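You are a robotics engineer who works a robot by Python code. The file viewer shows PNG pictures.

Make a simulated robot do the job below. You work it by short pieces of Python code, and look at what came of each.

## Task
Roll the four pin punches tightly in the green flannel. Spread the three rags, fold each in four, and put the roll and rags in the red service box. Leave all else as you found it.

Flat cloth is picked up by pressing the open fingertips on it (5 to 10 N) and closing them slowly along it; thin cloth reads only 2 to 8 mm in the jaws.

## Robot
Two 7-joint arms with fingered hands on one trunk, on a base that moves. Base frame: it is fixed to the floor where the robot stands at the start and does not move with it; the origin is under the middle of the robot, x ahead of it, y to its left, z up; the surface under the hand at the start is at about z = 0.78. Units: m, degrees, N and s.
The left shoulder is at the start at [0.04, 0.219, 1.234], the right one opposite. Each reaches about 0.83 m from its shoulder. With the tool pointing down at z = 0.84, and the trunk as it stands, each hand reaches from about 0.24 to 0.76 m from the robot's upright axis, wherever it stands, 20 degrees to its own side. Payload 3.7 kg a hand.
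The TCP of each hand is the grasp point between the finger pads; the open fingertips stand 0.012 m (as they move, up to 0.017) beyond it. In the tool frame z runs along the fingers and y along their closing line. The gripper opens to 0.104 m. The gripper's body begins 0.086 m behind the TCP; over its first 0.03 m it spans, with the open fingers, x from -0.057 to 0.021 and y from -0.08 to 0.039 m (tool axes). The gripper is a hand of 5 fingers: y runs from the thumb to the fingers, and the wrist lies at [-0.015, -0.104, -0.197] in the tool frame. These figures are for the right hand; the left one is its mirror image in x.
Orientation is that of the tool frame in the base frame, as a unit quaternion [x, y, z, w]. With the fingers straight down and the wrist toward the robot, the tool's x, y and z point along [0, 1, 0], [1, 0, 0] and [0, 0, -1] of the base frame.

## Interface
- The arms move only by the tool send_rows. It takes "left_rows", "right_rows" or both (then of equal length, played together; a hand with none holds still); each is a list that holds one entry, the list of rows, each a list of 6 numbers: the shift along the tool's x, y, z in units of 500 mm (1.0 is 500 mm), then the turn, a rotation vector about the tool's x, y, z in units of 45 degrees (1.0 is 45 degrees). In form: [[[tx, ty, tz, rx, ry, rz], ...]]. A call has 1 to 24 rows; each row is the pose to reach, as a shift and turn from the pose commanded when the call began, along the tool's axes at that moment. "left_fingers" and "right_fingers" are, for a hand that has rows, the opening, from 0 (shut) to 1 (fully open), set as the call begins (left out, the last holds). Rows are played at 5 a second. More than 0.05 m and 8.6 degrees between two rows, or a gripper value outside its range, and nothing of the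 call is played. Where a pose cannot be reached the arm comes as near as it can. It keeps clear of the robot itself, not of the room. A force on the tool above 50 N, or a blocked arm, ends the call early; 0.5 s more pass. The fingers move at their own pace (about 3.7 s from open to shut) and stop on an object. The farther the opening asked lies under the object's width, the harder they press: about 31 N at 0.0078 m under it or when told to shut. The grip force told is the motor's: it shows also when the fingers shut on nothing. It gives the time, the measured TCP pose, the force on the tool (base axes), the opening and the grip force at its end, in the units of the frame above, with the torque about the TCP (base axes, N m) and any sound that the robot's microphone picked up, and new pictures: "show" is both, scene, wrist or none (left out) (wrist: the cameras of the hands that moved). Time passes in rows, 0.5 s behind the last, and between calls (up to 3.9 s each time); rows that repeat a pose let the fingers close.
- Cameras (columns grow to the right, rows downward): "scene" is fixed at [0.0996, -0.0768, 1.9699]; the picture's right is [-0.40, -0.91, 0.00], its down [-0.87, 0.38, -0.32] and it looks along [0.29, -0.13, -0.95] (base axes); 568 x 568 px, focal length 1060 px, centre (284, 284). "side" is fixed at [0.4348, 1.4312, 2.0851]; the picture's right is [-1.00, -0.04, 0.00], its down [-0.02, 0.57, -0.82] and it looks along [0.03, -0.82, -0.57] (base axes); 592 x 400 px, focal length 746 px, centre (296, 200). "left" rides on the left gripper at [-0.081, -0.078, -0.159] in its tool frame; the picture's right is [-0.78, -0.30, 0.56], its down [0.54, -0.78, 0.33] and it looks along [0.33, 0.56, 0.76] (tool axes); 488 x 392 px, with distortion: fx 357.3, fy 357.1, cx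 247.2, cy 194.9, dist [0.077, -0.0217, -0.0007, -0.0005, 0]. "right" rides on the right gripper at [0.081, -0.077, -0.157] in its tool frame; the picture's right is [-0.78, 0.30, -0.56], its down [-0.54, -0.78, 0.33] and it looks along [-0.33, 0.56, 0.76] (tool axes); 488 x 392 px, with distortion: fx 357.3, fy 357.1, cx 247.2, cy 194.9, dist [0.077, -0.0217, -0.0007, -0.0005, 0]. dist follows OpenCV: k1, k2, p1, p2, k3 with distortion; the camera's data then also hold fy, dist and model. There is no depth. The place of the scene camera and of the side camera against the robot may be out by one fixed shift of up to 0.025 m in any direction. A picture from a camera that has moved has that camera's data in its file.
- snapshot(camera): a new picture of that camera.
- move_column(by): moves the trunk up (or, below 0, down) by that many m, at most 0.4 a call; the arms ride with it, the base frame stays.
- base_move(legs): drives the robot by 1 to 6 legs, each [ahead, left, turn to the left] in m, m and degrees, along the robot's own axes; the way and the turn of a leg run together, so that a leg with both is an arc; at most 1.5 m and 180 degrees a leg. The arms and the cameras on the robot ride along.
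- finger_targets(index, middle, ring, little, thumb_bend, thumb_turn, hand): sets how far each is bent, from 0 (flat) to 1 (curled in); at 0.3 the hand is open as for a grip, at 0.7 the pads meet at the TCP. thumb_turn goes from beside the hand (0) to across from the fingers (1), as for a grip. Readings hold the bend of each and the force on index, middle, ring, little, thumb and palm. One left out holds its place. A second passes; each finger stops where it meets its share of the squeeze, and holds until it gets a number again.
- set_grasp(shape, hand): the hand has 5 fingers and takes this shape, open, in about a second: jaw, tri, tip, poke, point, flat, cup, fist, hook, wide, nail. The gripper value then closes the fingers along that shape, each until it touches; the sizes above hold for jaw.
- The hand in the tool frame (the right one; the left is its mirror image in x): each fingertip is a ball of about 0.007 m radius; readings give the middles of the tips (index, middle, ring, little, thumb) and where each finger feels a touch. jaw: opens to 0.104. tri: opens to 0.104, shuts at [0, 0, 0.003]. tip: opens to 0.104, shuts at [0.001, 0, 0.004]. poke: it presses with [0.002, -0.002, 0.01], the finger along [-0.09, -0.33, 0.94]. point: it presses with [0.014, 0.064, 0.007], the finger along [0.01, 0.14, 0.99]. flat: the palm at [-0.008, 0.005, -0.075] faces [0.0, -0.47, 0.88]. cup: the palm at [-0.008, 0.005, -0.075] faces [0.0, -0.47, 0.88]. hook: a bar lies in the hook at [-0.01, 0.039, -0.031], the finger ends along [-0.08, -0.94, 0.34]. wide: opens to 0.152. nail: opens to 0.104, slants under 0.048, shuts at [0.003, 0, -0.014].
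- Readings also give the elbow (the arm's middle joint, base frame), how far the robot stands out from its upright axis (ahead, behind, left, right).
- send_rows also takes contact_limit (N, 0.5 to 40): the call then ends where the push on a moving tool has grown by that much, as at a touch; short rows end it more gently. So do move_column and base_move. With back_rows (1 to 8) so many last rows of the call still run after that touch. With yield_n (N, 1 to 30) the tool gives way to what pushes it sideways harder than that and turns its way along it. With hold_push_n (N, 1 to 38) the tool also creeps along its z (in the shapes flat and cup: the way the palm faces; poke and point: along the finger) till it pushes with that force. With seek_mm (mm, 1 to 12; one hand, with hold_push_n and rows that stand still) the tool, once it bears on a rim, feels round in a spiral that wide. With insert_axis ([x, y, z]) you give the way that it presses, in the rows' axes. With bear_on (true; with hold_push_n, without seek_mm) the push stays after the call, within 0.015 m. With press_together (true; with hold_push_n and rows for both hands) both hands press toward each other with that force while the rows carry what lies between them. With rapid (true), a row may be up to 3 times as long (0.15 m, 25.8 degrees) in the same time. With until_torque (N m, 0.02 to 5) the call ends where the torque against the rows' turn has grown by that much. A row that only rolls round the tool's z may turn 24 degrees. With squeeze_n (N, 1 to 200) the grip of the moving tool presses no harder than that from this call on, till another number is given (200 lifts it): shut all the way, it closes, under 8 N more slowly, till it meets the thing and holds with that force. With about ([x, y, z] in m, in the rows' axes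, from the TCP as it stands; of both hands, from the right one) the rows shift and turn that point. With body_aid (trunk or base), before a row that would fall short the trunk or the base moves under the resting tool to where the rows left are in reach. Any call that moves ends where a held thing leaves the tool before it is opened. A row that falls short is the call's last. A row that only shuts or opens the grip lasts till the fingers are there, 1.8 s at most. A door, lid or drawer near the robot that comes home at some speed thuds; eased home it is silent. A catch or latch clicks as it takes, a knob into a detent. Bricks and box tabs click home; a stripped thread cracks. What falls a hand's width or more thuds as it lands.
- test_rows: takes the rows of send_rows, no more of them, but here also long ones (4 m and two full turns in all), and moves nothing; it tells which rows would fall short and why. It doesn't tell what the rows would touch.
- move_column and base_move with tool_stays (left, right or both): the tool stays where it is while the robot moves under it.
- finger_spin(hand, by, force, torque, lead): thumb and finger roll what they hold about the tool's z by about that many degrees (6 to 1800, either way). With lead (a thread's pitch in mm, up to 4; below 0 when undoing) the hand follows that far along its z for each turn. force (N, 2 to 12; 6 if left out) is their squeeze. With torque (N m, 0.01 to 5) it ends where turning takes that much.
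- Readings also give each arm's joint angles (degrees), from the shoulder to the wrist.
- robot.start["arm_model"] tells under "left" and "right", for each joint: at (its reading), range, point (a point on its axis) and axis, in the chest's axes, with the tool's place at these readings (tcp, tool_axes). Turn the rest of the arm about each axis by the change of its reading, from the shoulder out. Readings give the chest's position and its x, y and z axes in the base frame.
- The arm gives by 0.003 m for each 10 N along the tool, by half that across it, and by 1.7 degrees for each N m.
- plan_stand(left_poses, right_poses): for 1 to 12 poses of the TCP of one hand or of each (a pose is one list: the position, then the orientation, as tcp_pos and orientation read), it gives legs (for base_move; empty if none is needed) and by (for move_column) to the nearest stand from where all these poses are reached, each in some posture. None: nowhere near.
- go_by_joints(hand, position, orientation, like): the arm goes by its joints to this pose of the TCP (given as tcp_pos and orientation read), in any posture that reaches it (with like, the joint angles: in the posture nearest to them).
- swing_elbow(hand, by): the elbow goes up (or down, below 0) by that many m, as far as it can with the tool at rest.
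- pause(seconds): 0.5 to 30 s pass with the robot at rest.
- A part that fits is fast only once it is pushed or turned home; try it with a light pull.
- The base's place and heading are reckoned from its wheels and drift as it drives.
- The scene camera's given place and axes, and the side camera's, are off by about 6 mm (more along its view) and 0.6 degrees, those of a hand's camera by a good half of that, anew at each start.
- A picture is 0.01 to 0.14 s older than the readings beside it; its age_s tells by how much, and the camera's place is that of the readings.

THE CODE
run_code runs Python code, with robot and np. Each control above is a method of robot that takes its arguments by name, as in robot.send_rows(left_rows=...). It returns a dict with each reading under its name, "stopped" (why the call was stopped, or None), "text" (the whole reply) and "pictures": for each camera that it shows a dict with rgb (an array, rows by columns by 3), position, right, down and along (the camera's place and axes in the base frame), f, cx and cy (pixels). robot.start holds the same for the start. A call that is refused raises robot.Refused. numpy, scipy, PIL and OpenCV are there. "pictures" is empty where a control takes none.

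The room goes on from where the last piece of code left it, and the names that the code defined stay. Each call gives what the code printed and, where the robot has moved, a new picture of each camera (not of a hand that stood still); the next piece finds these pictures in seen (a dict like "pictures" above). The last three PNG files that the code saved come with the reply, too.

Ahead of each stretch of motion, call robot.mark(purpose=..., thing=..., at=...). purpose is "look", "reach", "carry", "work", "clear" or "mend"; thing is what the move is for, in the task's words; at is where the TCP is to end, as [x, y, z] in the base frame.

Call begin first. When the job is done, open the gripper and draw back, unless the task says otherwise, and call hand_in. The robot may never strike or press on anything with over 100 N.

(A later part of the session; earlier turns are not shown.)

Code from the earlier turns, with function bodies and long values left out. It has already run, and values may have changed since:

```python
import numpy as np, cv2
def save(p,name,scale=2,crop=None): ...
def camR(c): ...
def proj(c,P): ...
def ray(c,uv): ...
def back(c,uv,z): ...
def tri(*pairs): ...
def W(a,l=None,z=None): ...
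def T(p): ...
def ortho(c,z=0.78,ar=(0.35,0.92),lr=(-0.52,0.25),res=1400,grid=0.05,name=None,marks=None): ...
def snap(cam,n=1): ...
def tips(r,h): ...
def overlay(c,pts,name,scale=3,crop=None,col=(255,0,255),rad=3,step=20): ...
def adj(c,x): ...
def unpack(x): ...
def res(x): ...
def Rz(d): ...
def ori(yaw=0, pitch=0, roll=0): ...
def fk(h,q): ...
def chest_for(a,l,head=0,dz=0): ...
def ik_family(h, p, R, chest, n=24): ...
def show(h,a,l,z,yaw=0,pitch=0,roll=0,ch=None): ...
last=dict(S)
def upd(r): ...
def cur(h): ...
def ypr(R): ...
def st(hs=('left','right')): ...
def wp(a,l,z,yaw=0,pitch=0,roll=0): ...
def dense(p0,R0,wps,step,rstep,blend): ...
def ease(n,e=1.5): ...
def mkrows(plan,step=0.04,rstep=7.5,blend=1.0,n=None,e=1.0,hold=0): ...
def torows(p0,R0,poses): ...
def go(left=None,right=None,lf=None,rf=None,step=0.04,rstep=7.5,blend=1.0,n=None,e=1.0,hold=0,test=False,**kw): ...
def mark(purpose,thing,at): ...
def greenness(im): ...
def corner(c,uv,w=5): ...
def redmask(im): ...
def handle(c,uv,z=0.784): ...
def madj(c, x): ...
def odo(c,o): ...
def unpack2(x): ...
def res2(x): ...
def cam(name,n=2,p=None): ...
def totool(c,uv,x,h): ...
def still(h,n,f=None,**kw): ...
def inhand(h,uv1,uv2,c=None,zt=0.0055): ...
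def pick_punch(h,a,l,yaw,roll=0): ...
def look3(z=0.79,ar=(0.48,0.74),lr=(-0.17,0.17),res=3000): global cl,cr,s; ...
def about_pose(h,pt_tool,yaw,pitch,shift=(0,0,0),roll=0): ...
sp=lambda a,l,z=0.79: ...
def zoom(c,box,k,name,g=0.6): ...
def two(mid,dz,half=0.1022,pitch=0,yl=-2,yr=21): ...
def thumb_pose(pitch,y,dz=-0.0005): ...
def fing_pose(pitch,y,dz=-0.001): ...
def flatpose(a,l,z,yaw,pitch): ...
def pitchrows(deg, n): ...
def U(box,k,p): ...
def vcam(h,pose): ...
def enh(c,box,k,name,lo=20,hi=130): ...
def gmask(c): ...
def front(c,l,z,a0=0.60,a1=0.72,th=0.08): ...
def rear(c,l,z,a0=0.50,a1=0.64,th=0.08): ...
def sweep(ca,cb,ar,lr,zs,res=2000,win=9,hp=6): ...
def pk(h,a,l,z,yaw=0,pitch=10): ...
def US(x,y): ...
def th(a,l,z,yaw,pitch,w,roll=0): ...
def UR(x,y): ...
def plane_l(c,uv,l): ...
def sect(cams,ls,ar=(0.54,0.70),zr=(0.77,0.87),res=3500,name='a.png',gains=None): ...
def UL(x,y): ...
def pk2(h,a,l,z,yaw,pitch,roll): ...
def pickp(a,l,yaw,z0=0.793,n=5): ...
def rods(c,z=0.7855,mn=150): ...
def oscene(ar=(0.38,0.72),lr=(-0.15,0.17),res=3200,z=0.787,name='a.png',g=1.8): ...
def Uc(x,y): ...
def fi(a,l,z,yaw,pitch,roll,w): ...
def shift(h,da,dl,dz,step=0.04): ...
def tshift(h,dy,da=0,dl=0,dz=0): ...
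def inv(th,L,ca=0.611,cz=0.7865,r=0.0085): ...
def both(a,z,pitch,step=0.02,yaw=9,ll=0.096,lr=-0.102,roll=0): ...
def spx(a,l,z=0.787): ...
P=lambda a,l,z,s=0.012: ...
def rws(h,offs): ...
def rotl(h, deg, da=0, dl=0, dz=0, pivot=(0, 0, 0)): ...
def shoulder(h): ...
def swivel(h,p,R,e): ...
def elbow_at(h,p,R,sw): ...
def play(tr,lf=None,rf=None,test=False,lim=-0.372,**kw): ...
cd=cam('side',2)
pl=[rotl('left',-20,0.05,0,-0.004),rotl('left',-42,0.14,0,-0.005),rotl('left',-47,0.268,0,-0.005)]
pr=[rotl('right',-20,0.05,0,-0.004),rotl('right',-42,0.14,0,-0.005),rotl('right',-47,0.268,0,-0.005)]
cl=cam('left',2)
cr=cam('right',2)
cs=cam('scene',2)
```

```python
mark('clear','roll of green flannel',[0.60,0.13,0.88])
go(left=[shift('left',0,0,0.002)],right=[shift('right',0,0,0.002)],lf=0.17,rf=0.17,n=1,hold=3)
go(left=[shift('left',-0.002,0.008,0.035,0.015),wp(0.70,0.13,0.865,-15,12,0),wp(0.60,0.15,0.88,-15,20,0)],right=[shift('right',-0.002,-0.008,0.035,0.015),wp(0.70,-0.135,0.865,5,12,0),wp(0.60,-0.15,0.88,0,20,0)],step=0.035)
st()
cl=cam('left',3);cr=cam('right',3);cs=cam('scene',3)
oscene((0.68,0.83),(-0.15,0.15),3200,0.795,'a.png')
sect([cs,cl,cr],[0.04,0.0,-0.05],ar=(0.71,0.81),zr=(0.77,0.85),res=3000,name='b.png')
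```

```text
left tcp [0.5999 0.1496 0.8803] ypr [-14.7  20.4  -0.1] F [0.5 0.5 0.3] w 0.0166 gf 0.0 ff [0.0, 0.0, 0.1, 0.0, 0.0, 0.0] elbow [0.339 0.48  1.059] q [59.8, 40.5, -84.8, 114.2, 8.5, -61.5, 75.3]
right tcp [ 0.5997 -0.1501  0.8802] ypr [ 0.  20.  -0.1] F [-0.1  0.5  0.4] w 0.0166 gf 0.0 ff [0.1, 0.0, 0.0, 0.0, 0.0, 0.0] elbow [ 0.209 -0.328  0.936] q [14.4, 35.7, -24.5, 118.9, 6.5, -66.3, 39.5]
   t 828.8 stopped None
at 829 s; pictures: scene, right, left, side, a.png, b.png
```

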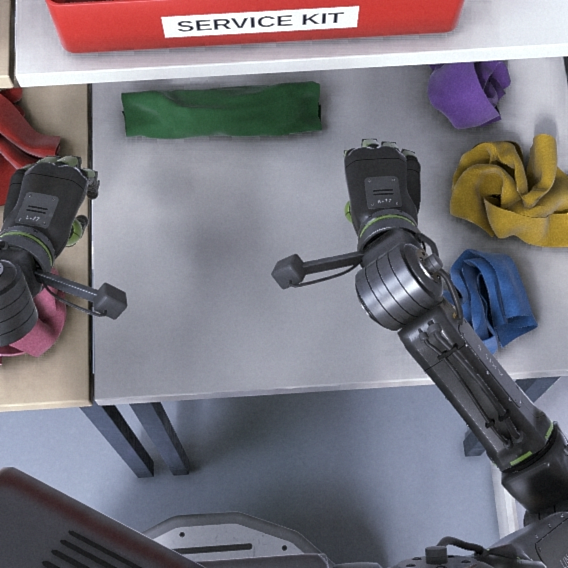

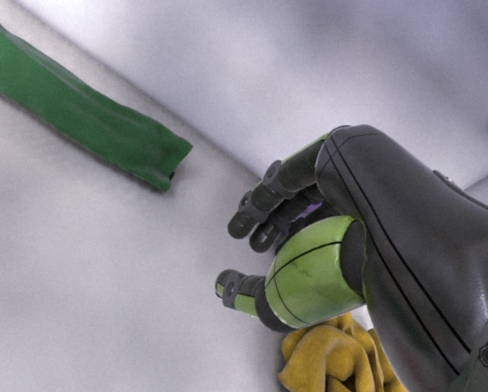

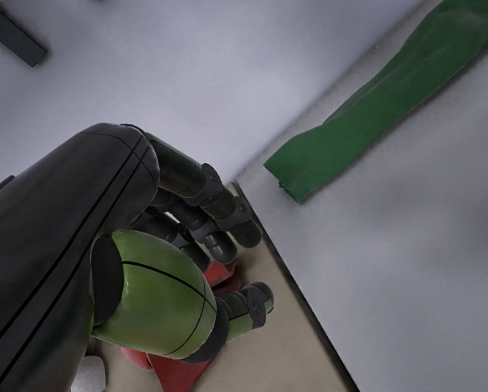

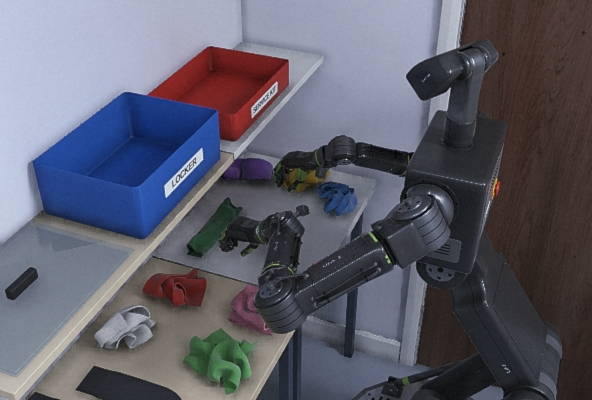

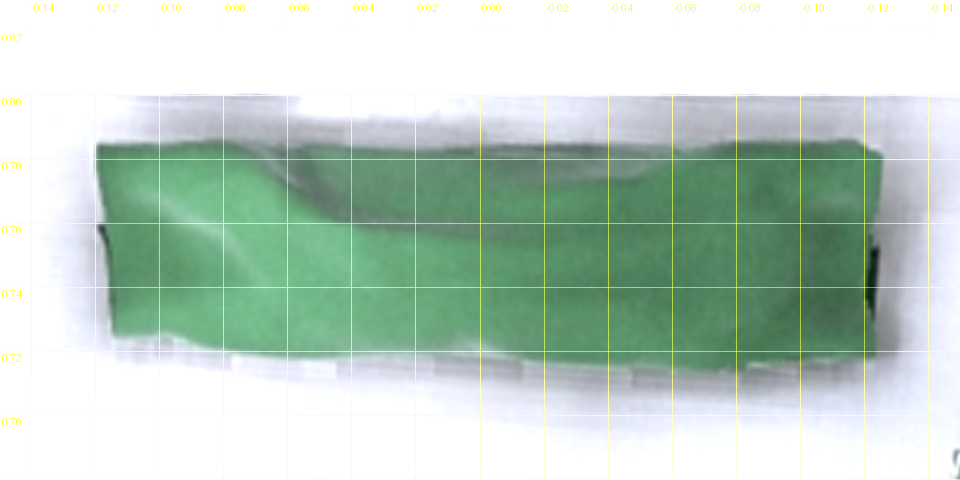

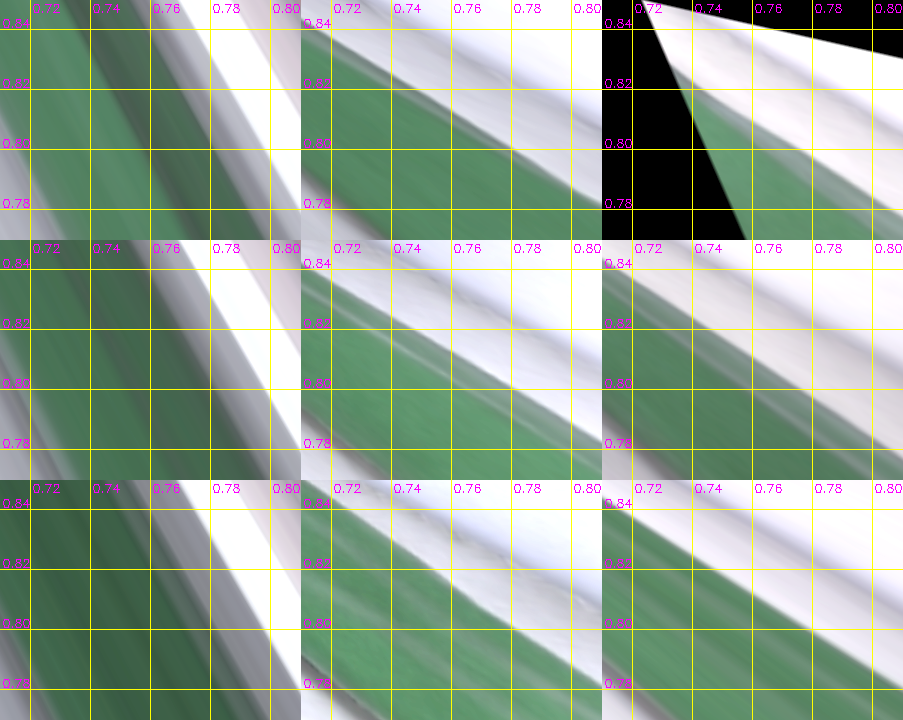

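```python
cs=cam('scene',6);cd=cam('side',6)
zoom(cs,(410,50,568,255),5,'a.png',0.7)
zoom(cs,(390,235,550,380),6,'b.png',0.7)
zoom(cd,(215,145,375,225),6,'c.png',0.7)
```

```text
at 829 s; pictures: a.png, b.png, c.png
```

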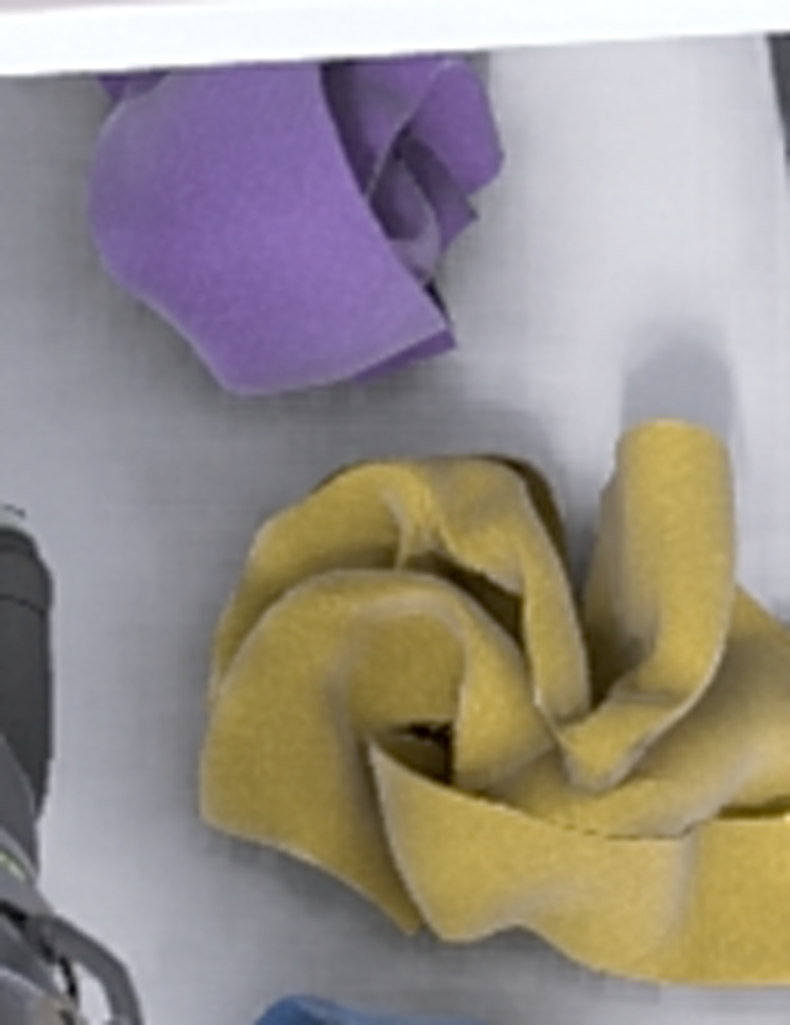

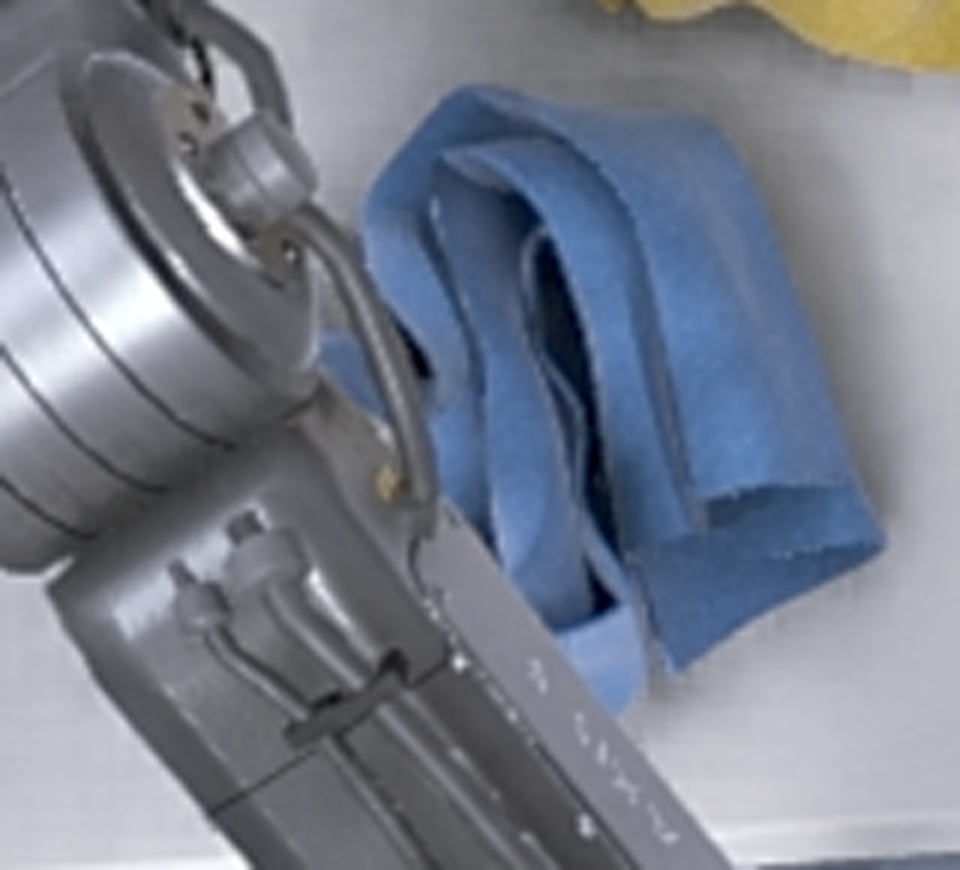

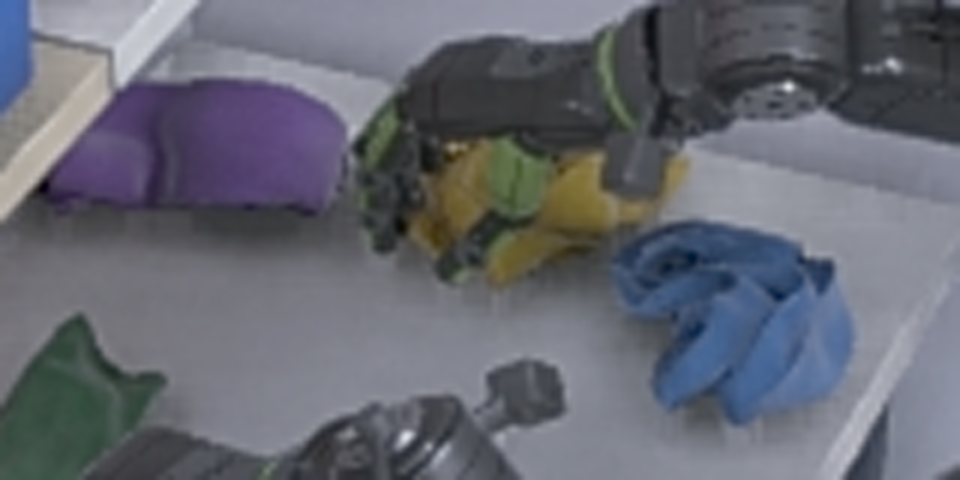

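```python
for uv in [(503,347.5),(402,308),(408,343),(468,365),(537,326),(468,250)]:
    print(uv,T(back(cs,uv,0.785)).round(3),T(back(cs,uv,0.82)).round(3))
print(last['robot x, y, heading'],T(np.array(last['chest position'])),last['trunk travel left (down, up)'])
CH2=chest_for(0.02,0.068,0,-0.05)
for p in [(0.435,-0.31,0.80,0,10,0),(0.435,-0.31,0.80,-30,10,0),(0.435,-0.31,0.80,-45,20,0)]:
    show('right',*p,CH2)
```

```text
(503, 347.5) [ 0.433 -0.311  0.785] [ 0.424 -0.303  0.82 ]
(402, 308) [ 0.488 -0.2    0.785] [ 0.477 -0.195  0.82 ]
(408, 343) [ 0.445 -0.203  0.785] [ 0.436 -0.198  0.82 ]
(468, 365) [ 0.415 -0.268  0.785] [ 0.407 -0.262  0.82 ]
(537, 326) [ 0.456 -0.353  0.785] [ 0.446 -0.344  0.82 ]
(468, 250) [ 0.554 -0.285  0.785] [ 0.542 -0.278  0.82 ]
[0.1021, 0.035, -20.1] [0.0842 0.0684 1.1848] [-0.422, 0.05]
right (0.435, -0.31, 0.8, 0, 10, 0)
    0 [  0.   0.  36. 115.  26. -76. -33.] [ 0.078 -0.164  0.868] [ 0.298 -0.325  0.976]
    15 [ -6.  11.  28. 115.  30. -70. -21.] [ 0.044 -0.218  0.875] [ 0.298 -0.325  0.976]
    30 [-11.  22.  21. 115.  33. -63.  -9.] [ 0.021 -0.274  0.895] [ 0.298 -0.325  0.976]
    45 [-15.  33.  14. 115.  34. -56.   4.] [ 0.009 -0.328  0.927] [ 0.298 -0.325  0.976]
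    60 [-18.  45.   7. 115.  33. -49.  17.] [ 0.009 -0.377  0.968] [ 0.298 -0.325  0.976]
    75 [-19.  57.  -1. 115.  29. -42.  33.] [ 0.022 -0.417  1.017] [ 0.298 -0.325  0.976]
    90 [-16.  69. -13. 115.  21. -36.  52.] [ 0.047 -0.446  1.069] [ 0.298 -0.325  0.976]
right (0.435, -0.31, 0.8, -30, 10, 0)
    0 [ -4.  -2.  23. 120.  -6. -69.   7.] [ 0.058 -0.149  0.867] [ 0.309 -0.254  0.976]
    15 [ -8.  10.  15. 120.  -4. -70.  21.] [ 0.037 -0.212  0.874] [ 0.309 -0.254  0.976]
    30 [-10.  22.   7. 120.  -2. -71.  35.] [ 0.028 -0.274  0.894] [ 0.309 -0.254  0.976]
    45 [-11.  35.  -1. 120.   0. -71.  50.] [ 0.03  -0.332  0.926] [ 0.309 -0.254  0.976]
    60 [ -9.  47. -11. 120.   2. -71.  64.] [ 0.044 -0.381  0.967] [ 0.309 -0.255  0.976]
    75 [ -3.  59. -24. 120.   4. -70.  78.] [ 0.069 -0.419  1.015] [ 0.309 -0.255  0.976]
    90 [ 14.  69. -47. 120.   6. -69.  92.] [ 0.102 -0.442  1.067] [ 0.309 -0.255  0.976]
right (0.435, -0.31, 0.8, -45, 20, 0)
    0 [ -9.  -2.  12. 119. -31. -62.  35.] [ 0.032 -0.144  0.868] [ 0.307 -0.204  0.95 ]
    15 [-10.  10.   4. 119. -30. -68.  48.] [ 0.024 -0.209  0.874] [ 0.307 -0.204  0.95 ]
    30 [-10.  23.  -5. 119. -27. -75.  60.] [ 0.028 -0.272  0.893] [ 0.307 -0.204  0.95 ]
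    45 [ -8.  35. -14. 119. -23. -80.  73.] [ 0.043 -0.328  0.922] [ 0.307 -0.204  0.95 ]
    60 [ -2.  47. -27. 119. -17. -85.  86.] [ 0.069 -0.375  0.96 ] [ 0.307 -0.204  0.95 ]
    75 [  9.  57. -44. 119. -11. -88.  98.] [ 0.104 -0.408  1.005] [ 0.307 -0.204  0.95 ]
    90 [ 31.  64. -71. 119.  -5. -90. 112.] [ 0.146 -0.426  1.053] [ 0.307 -0.204  0.95 ]
at 829 s; pictures: none, as the robot has not moved
```

```python
mark('reach','blue rag',[0.44,-0.30,0.885])
upd(robot.base_move(legs=[[-0.062,0,0]]))
sw=swivel('right',*cur('right'),np.array(last['right_elbow']));print(sw)
upd(robot.swing_elbow(hand='right',by=-0.04))
print(swivel('right',*cur('right'),np.array(last['right_elbow'])))
go(right=[wp(0.48,-0.24,0.90,-10,18,0),wp(0.44,-0.31,0.89,-15,15,0)],rf=0.35,step=0.04,hold=1)
st();print(last['robot x, y, heading'],T(np.array(last['chest position'])))
cr=cam('right',3);cs=cam('scene',3)
zoom(cr,(0,0,488,392),2,'b.png',0.7)
```

```text
43.98217894119483
26.619664598576996
left tcp [0.5386 0.1488 0.8805] ypr [-14.8  20.2  -0. ] F [0.3 0.1 0.1] w 0.0166 gf 0.0 ff [0.1, 0.1, 0.1, 0.0, 0.0, 0.0] elbow [0.279 0.479 1.06 ] q [60.0, 40.5, -84.8, 114.1, 8.8, -61.4, 75.1]
right tcp [ 0.4404 -0.3102  0.8897] ypr [-14.9  14.9  -0.1] F [0.2 0.2 0. ] w 0.0338 gf 0.1 ff [0.0, 0.0, 0.1, 0.0, 0.1, 0.0] elbow [ 0.029 -0.33   0.925] q [-11.8, 33.3, 15.6, 130.3, 18.4, -72.1, 25.0]
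   t 833.3 stopped None
[0.0433, 0.0543, -19.9] [0.0225 0.0677 1.1847]
at 833 s; pictures: scene, right, left, side, b.png
```

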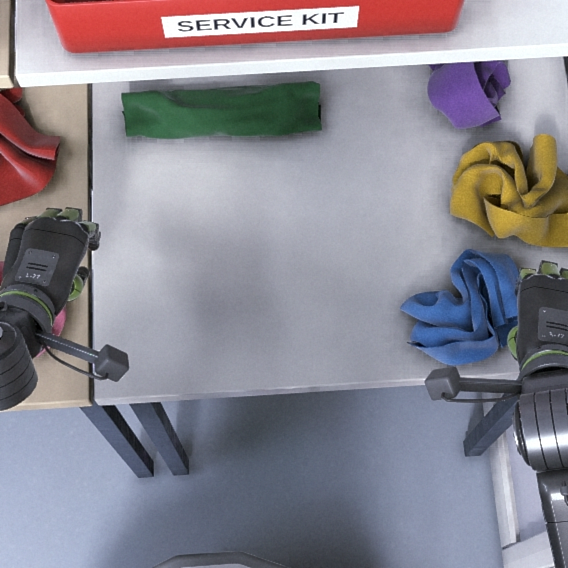

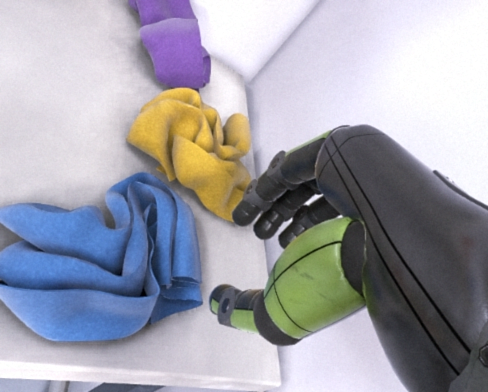

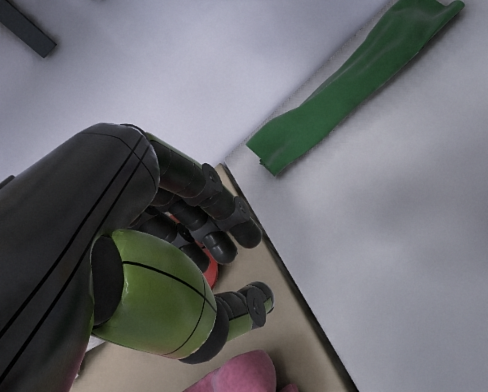

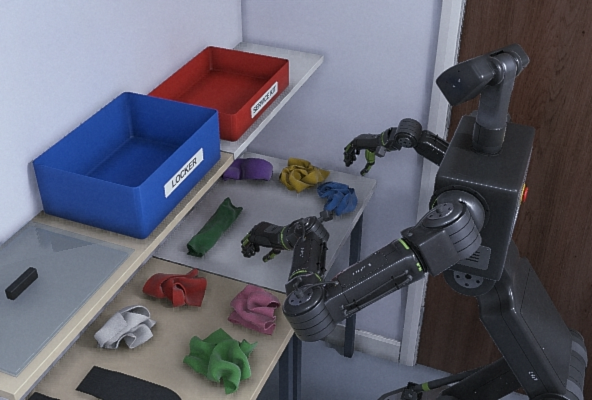

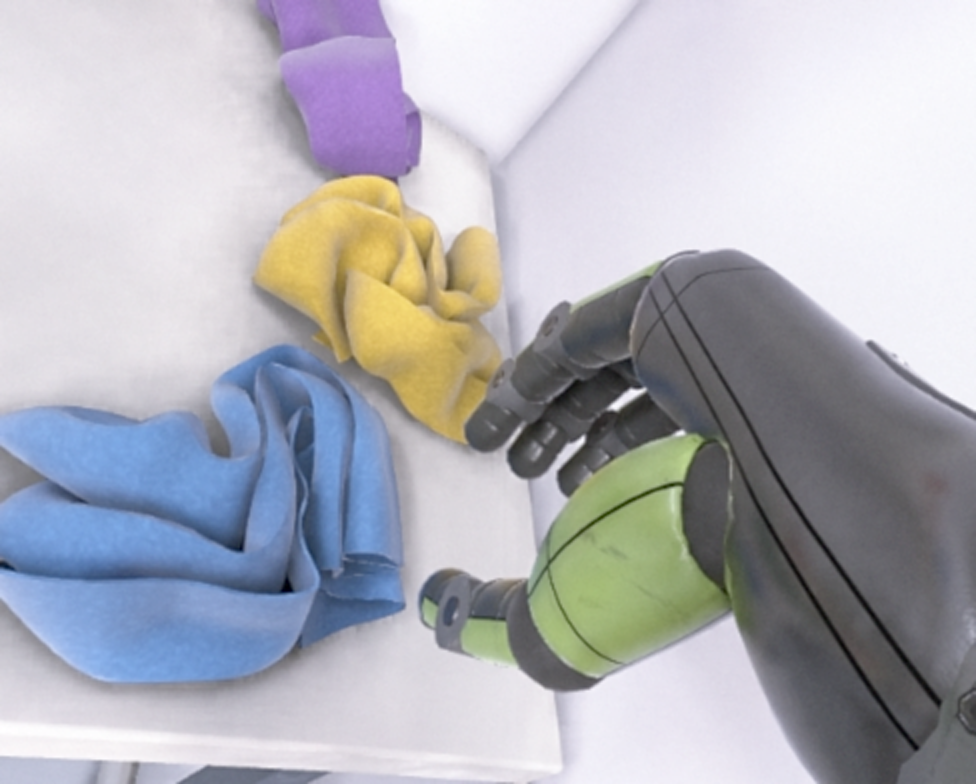

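```python
zoom(cr,(110,160,230,345),5.4,'b.png',0.8)
zoom(cs,(392,240,532,375),7,'a.png',0.7)
for u1,u2 in [((503,347.5),(152,324)),((537,326),(203,304)),((408,343),(0,284))]:
    r=tri((cs,u1),(cr,u2));print(T(r[0]).round(4),np.round(r[1],4))
```

```text
[ 0.4315 -0.3089  0.7926] [0.0004 0.0004]
[ 0.4553 -0.3525  0.7878] [0. 0.]
[ 0.4606 -0.2148  0.7399] [0.0064 0.0064]
at 833 s; pictures: b.png, a.png
```

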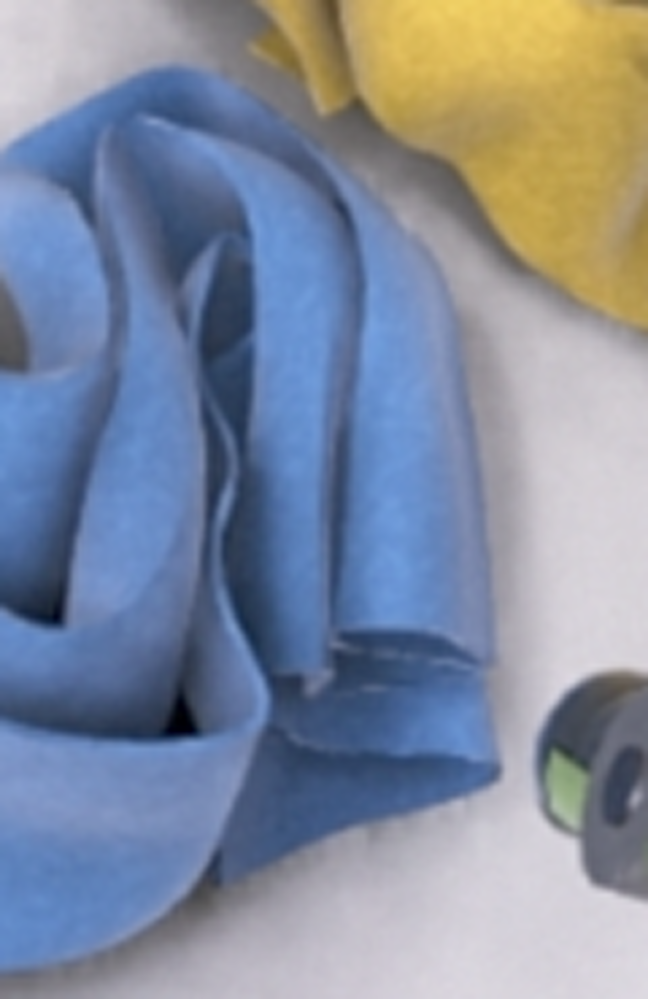

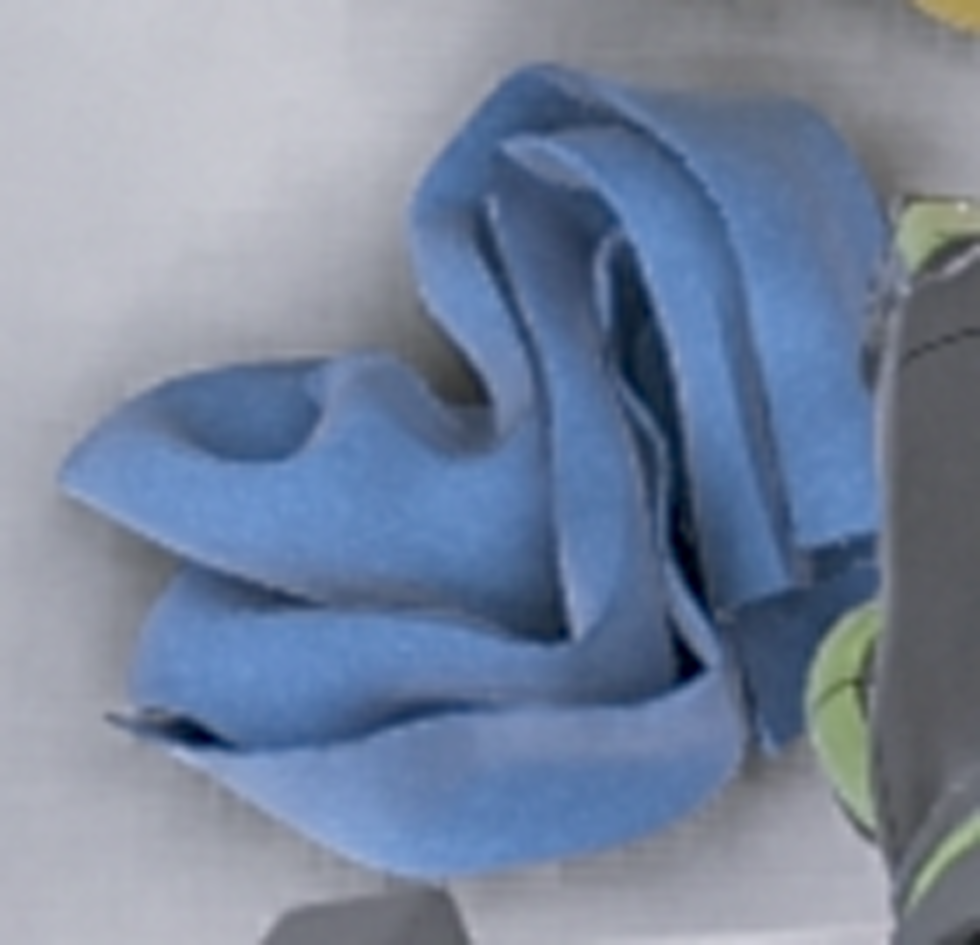

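```python
def curve3d(c1,pts1,c2,pts2,zr=(0.775,0.87)):
    P2=np.array(pts2,float);d=np.r_[0,np.cumsum(np.linalg.norm(np.diff(P2,axis=0),axis=1))];s=np.linspace(0,d[-1],400)
    Q=np.c_[np.interp(s,d,P2[:,0]),np.interp(s,d,P2[:,1])];out=[]
    for uv in pts1:
        zs=np.linspace(*zr,200);X=np.array([back(c1,uv,z) for z in zs]);U=proj(c2,X)
        D=np.linalg.norm(U[:,None]-Q[None],axis=2).min(1);i=D.argmin();out.append(np.r_[T(X[i]),D[i]])
    return np.array(out)
S=lambda x,y:(392+x/7,240+y/7);Rr=lambda x,y:(x/2,y/2)
print(curve3d(cs,[S(108,716),S(170,738),S(250,750),S(350,735),S(450,712),S(600,706),S(700,675)],cr,[Rr(-30,555),Rr(0,567),Rr(50,577),Rr(130,577),Rr(200,583),Rr(260,592),Rr(312,590)]).round(3))
print(curve3d(cs,[S(190,575),S(300,608),S(420,615),S(550,642)],cr,[Rr(45,482),Rr(90,502),Rr(160,518),Rr(240,550)]).round(3))
cd=cam('side',6);zoom(cd,(305,170,370,225),14,'c.png',0.7)
r=tri((cs,(407.4,342.3)),(cd,(338.3,215.3)));print(T(r[0]).round(4),r[1])
r=tri((cs,(400.4,309)),(cd,(325.5,213)));print(T(r[0]).round(4),r[1])
```

```text
[[ 0.449 -0.204  0.775 15.065]
 [ 0.435 -0.208  0.811  1.978]
 [ 0.43  -0.219  0.819  0.126]
 [ 0.431 -0.235  0.821  0.014]
 [ 0.434 -0.252  0.819  0.163]
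 [ 0.43  -0.273  0.832  0.156]
 [ 0.436 -0.291  0.827  0.109]]
[[ 0.466 -0.216  0.798  6.751]
 [ 0.453 -0.23   0.817  0.092]
 [ 0.449 -0.248  0.826  0.095]
 [ 0.441 -0.266  0.834  0.06 ]]
[ 0.448  -0.202   0.7852] [0.0016574318488761094, 0.001657431848876105]
[ 0.4873 -0.198   0.7856] [0.000766492079666246, 0.000766492079666071]
at 833 s; pictures: c.png
```

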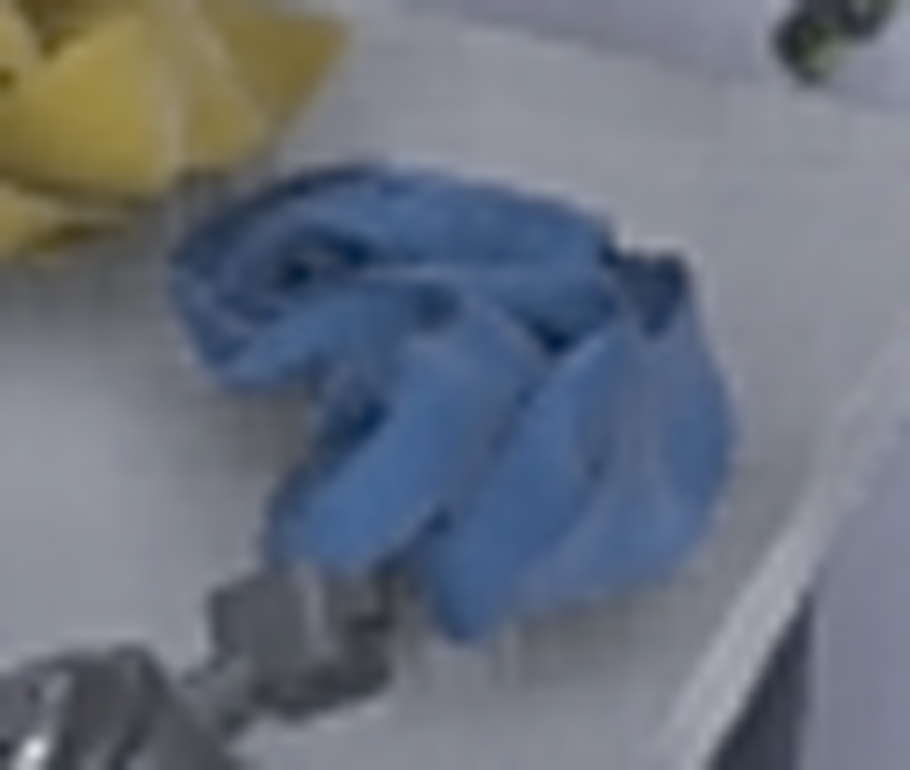

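```python
mark('reach','blue rag',[0.429,-0.216,0.808])
go(right=[wp(0.43,-0.24,0.87,-3,23,0),wp(0.429,-0.216,0.84,0,25,0)],rf=0.17,step=0.03,hold=1)
cr=cam('right',2);zoom(cr,(120,150,360,392),4,'b.png',0.8)
go(right=[wp(0.429,-0.216,0.807,0,25,0)],step=0.01,hold=1)
st('right')
cr=cam('right',2);zoom(cr,(120,150,360,392),4,'c.png',0.8)
```

```text
right tcp [ 0.4289 -0.2155  0.8069] ypr [-0.2 25.   0.2] F [-0.   0.3  0.2] w 0.0174 gf 0.1 ff [0.0, 0.0, 0.0, 0.0, 0.0, 0.0] elbow [-0.039 -0.276  0.911] q [-24.3, 22.8, 3.9, 125.2, 7.8, -38.9, 16.8]
   t 836.1 stopped None
at 836 s; pictures: scene, right, side, b.png, c.png
```

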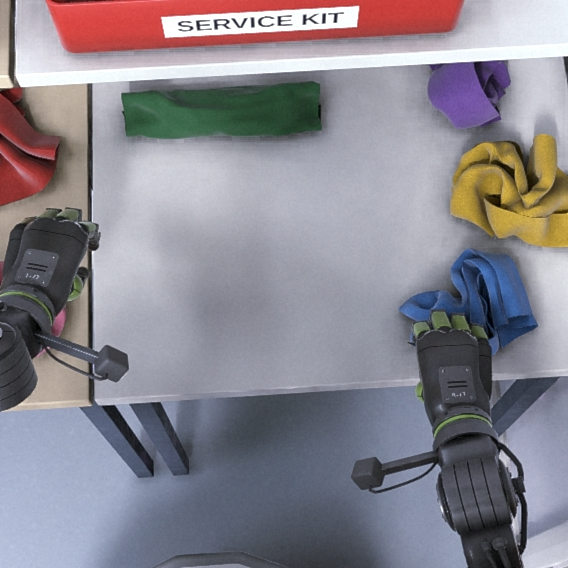

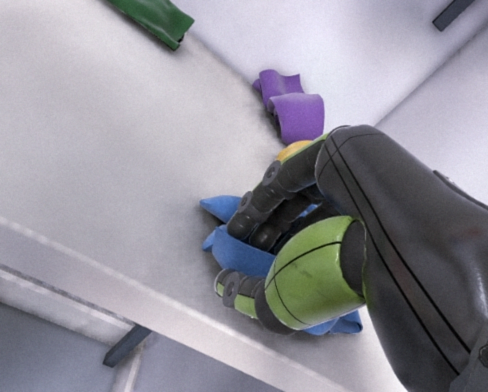

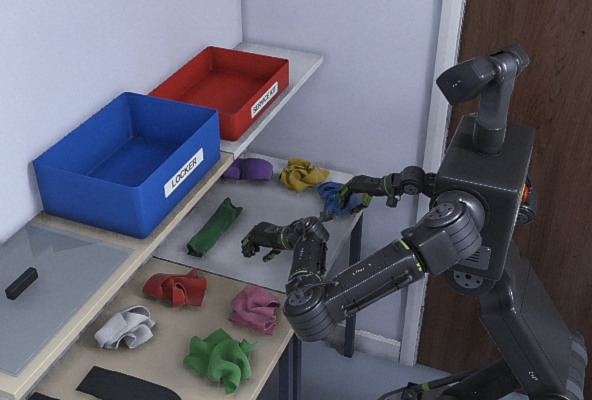

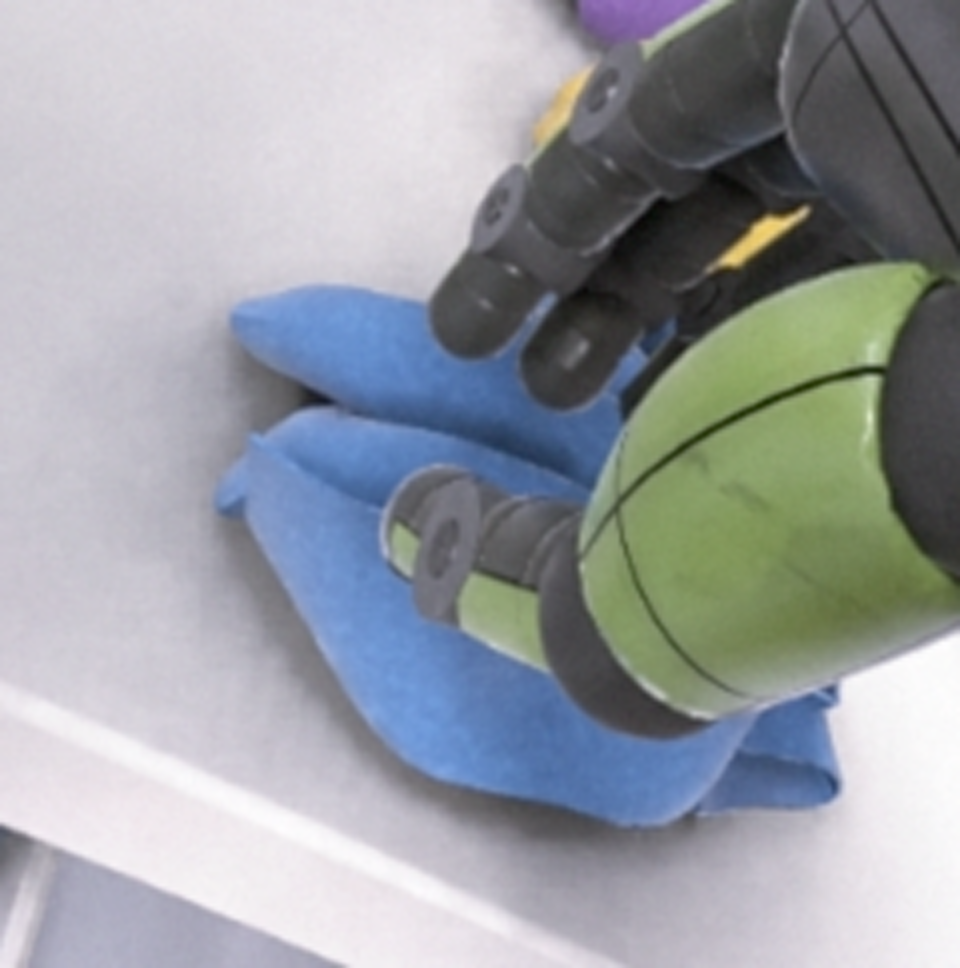

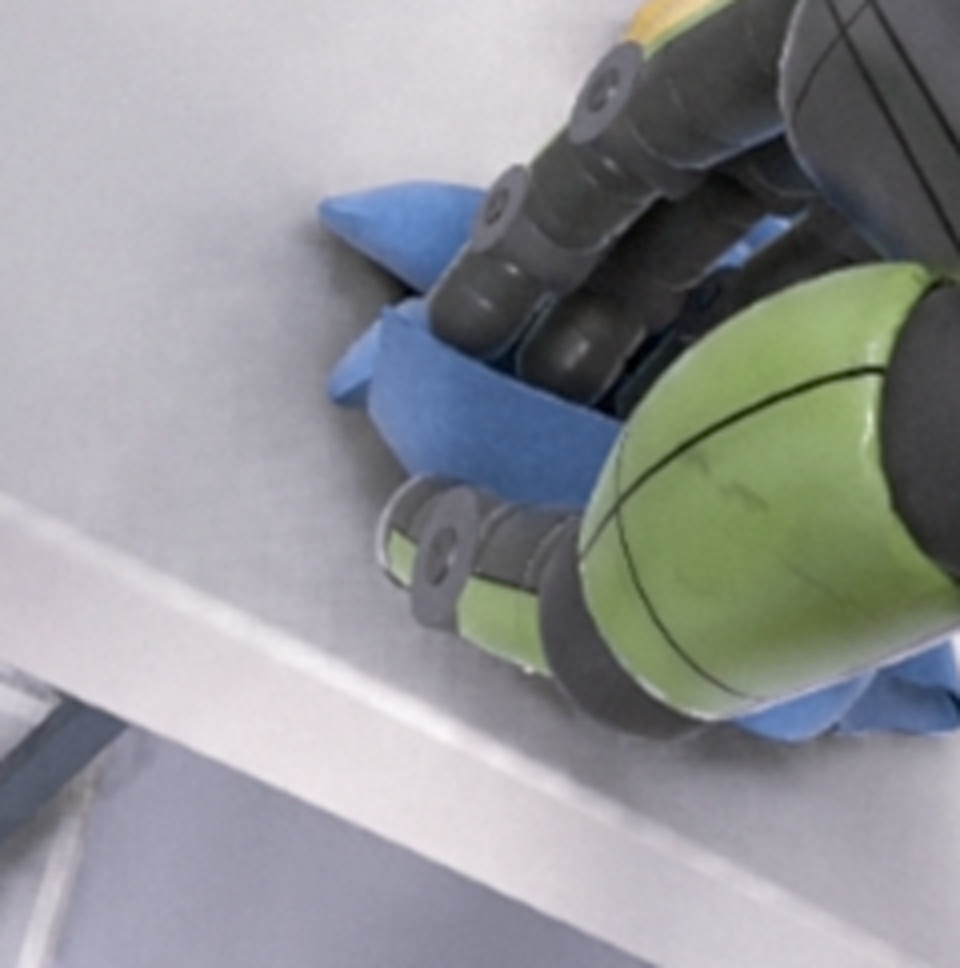

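```python
go(right=[wp(0.431,-0.216,0.801,0,25,0)],n=1,hold=1)
still('right',6,0.0,squeeze_n=20)
st('right')
cr=cam('right',2);zoom(cr,(120,150,360,392),4,'c.png',0.8)
mark('work','blue rag',[0.47,-0.08,1.02])
go(right=[wp(0.44,-0.20,0.84,0,30,0)+(0.015,),wp(0.47,-0.12,0.95,0,45,0),wp(0.48,-0.08,1.02,5,55,0)],step=0.03,hold=3)
st('right')
cr=cam('right',2);cd=cam('side',4);cl=cam('left',2);cs=cam('scene',2)
zoom(cd,(230,90,400,280),5,'b.png',0.7)
```

```text
right tcp [ 0.4306 -0.2168  0.8012] ypr [ 0.1 25.  -0.4] F [ 0.  -0.1  0.1] w 0.0 gf 19.6 ff [0.0, 0.0, 0.0, 0.0, 0.0, 0.1] elbow [-0.037 -0.274  0.91 ] q [-24.1, 22.6, 3.6, 124.0, 7.3, -38.1, 16.4]
   t 839.3 stopped None
right tcp [ 0.4807 -0.0797  1.0199] ypr [ 5.  54.9  0.3] F [ 0.3 -0.1 -0.1] w 0.0 gf 20.2 ff [0.0, 0.0, 0.0, 0.0, 0.1, 0.0] elbow [ 0.047 -0.217  0.875] q [-6.6, 13.0, -15.5, 141.0, -18.7, -42.9, 24.6]
   t 842.6 stopped None
at 844 s; pictures: scene, right, side, c.png, b.png
```

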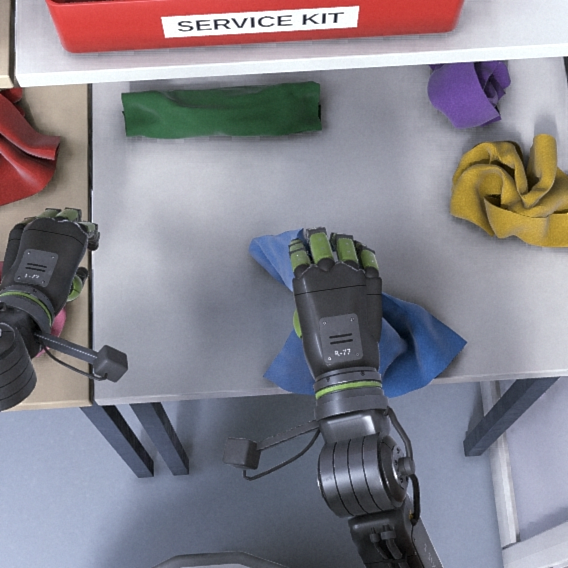

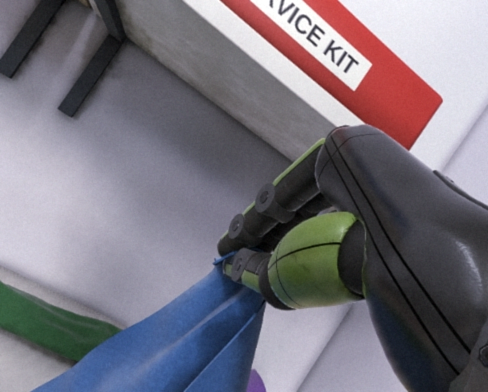

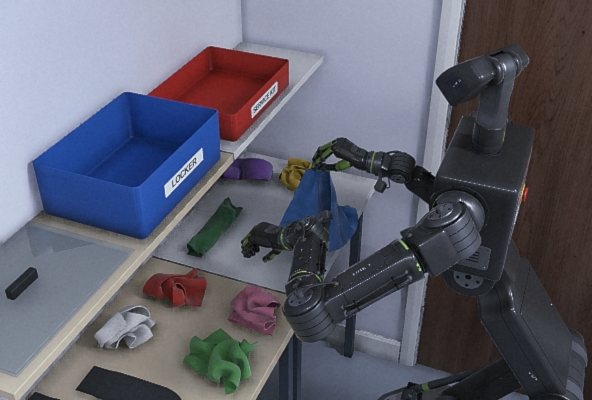

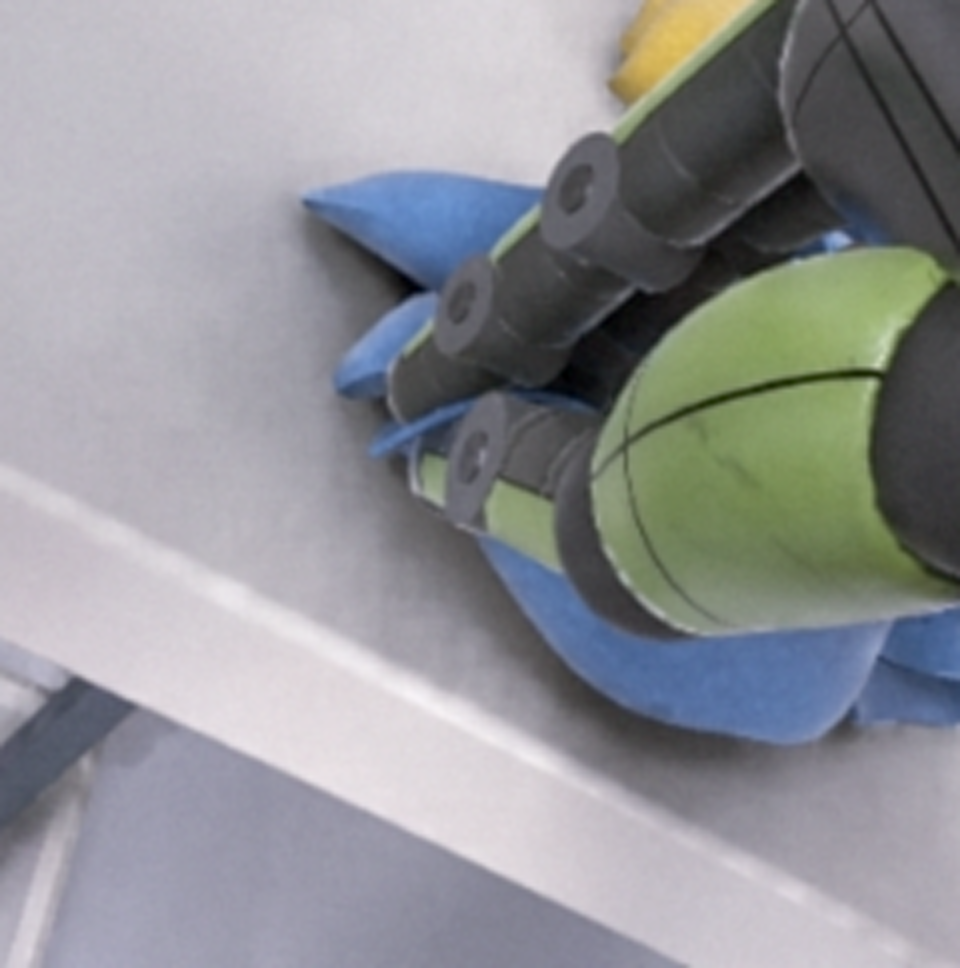

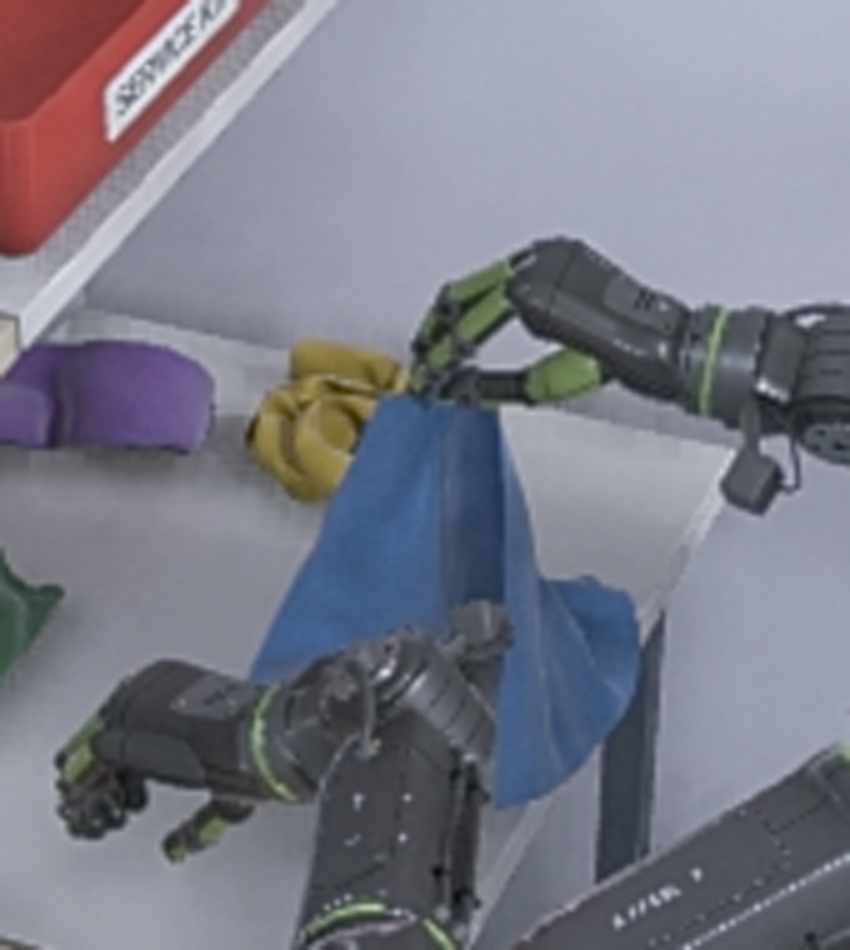

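```python
cs=cam('scene',4);cl=cam('left',3)
zoom(cs,(230,210,480,410),4,'a.png',0.7)
zoom(cl,(0,0,488,392),2,'b.png',0.6)
zoom(cr,(0,0,488,392),2,'c.png',0.7)
for uv in [(250,241),(264,376),(467,343)]:
    print(uv,[T(back(cs,uv,z)).round(3) for z in (0.782,0.81,0.84)])
```

```text
(250, 241) [array([ 0.584, -0.028,  0.782]), array([ 0.573, -0.029,  0.81 ]), array([ 0.561, -0.029,  0.84 ])]
(264, 376) [array([ 0.418, -0.036,  0.782]), array([ 0.411, -0.036,  0.81 ]), array([ 0.404, -0.036,  0.84 ])]
(467, 343) [array([ 0.442, -0.271,  0.782]), array([ 0.434, -0.265,  0.81 ]), array([ 0.426, -0.26 ,  0.84 ])]
at 844 s; pictures: a.png, b.png, c.png
```

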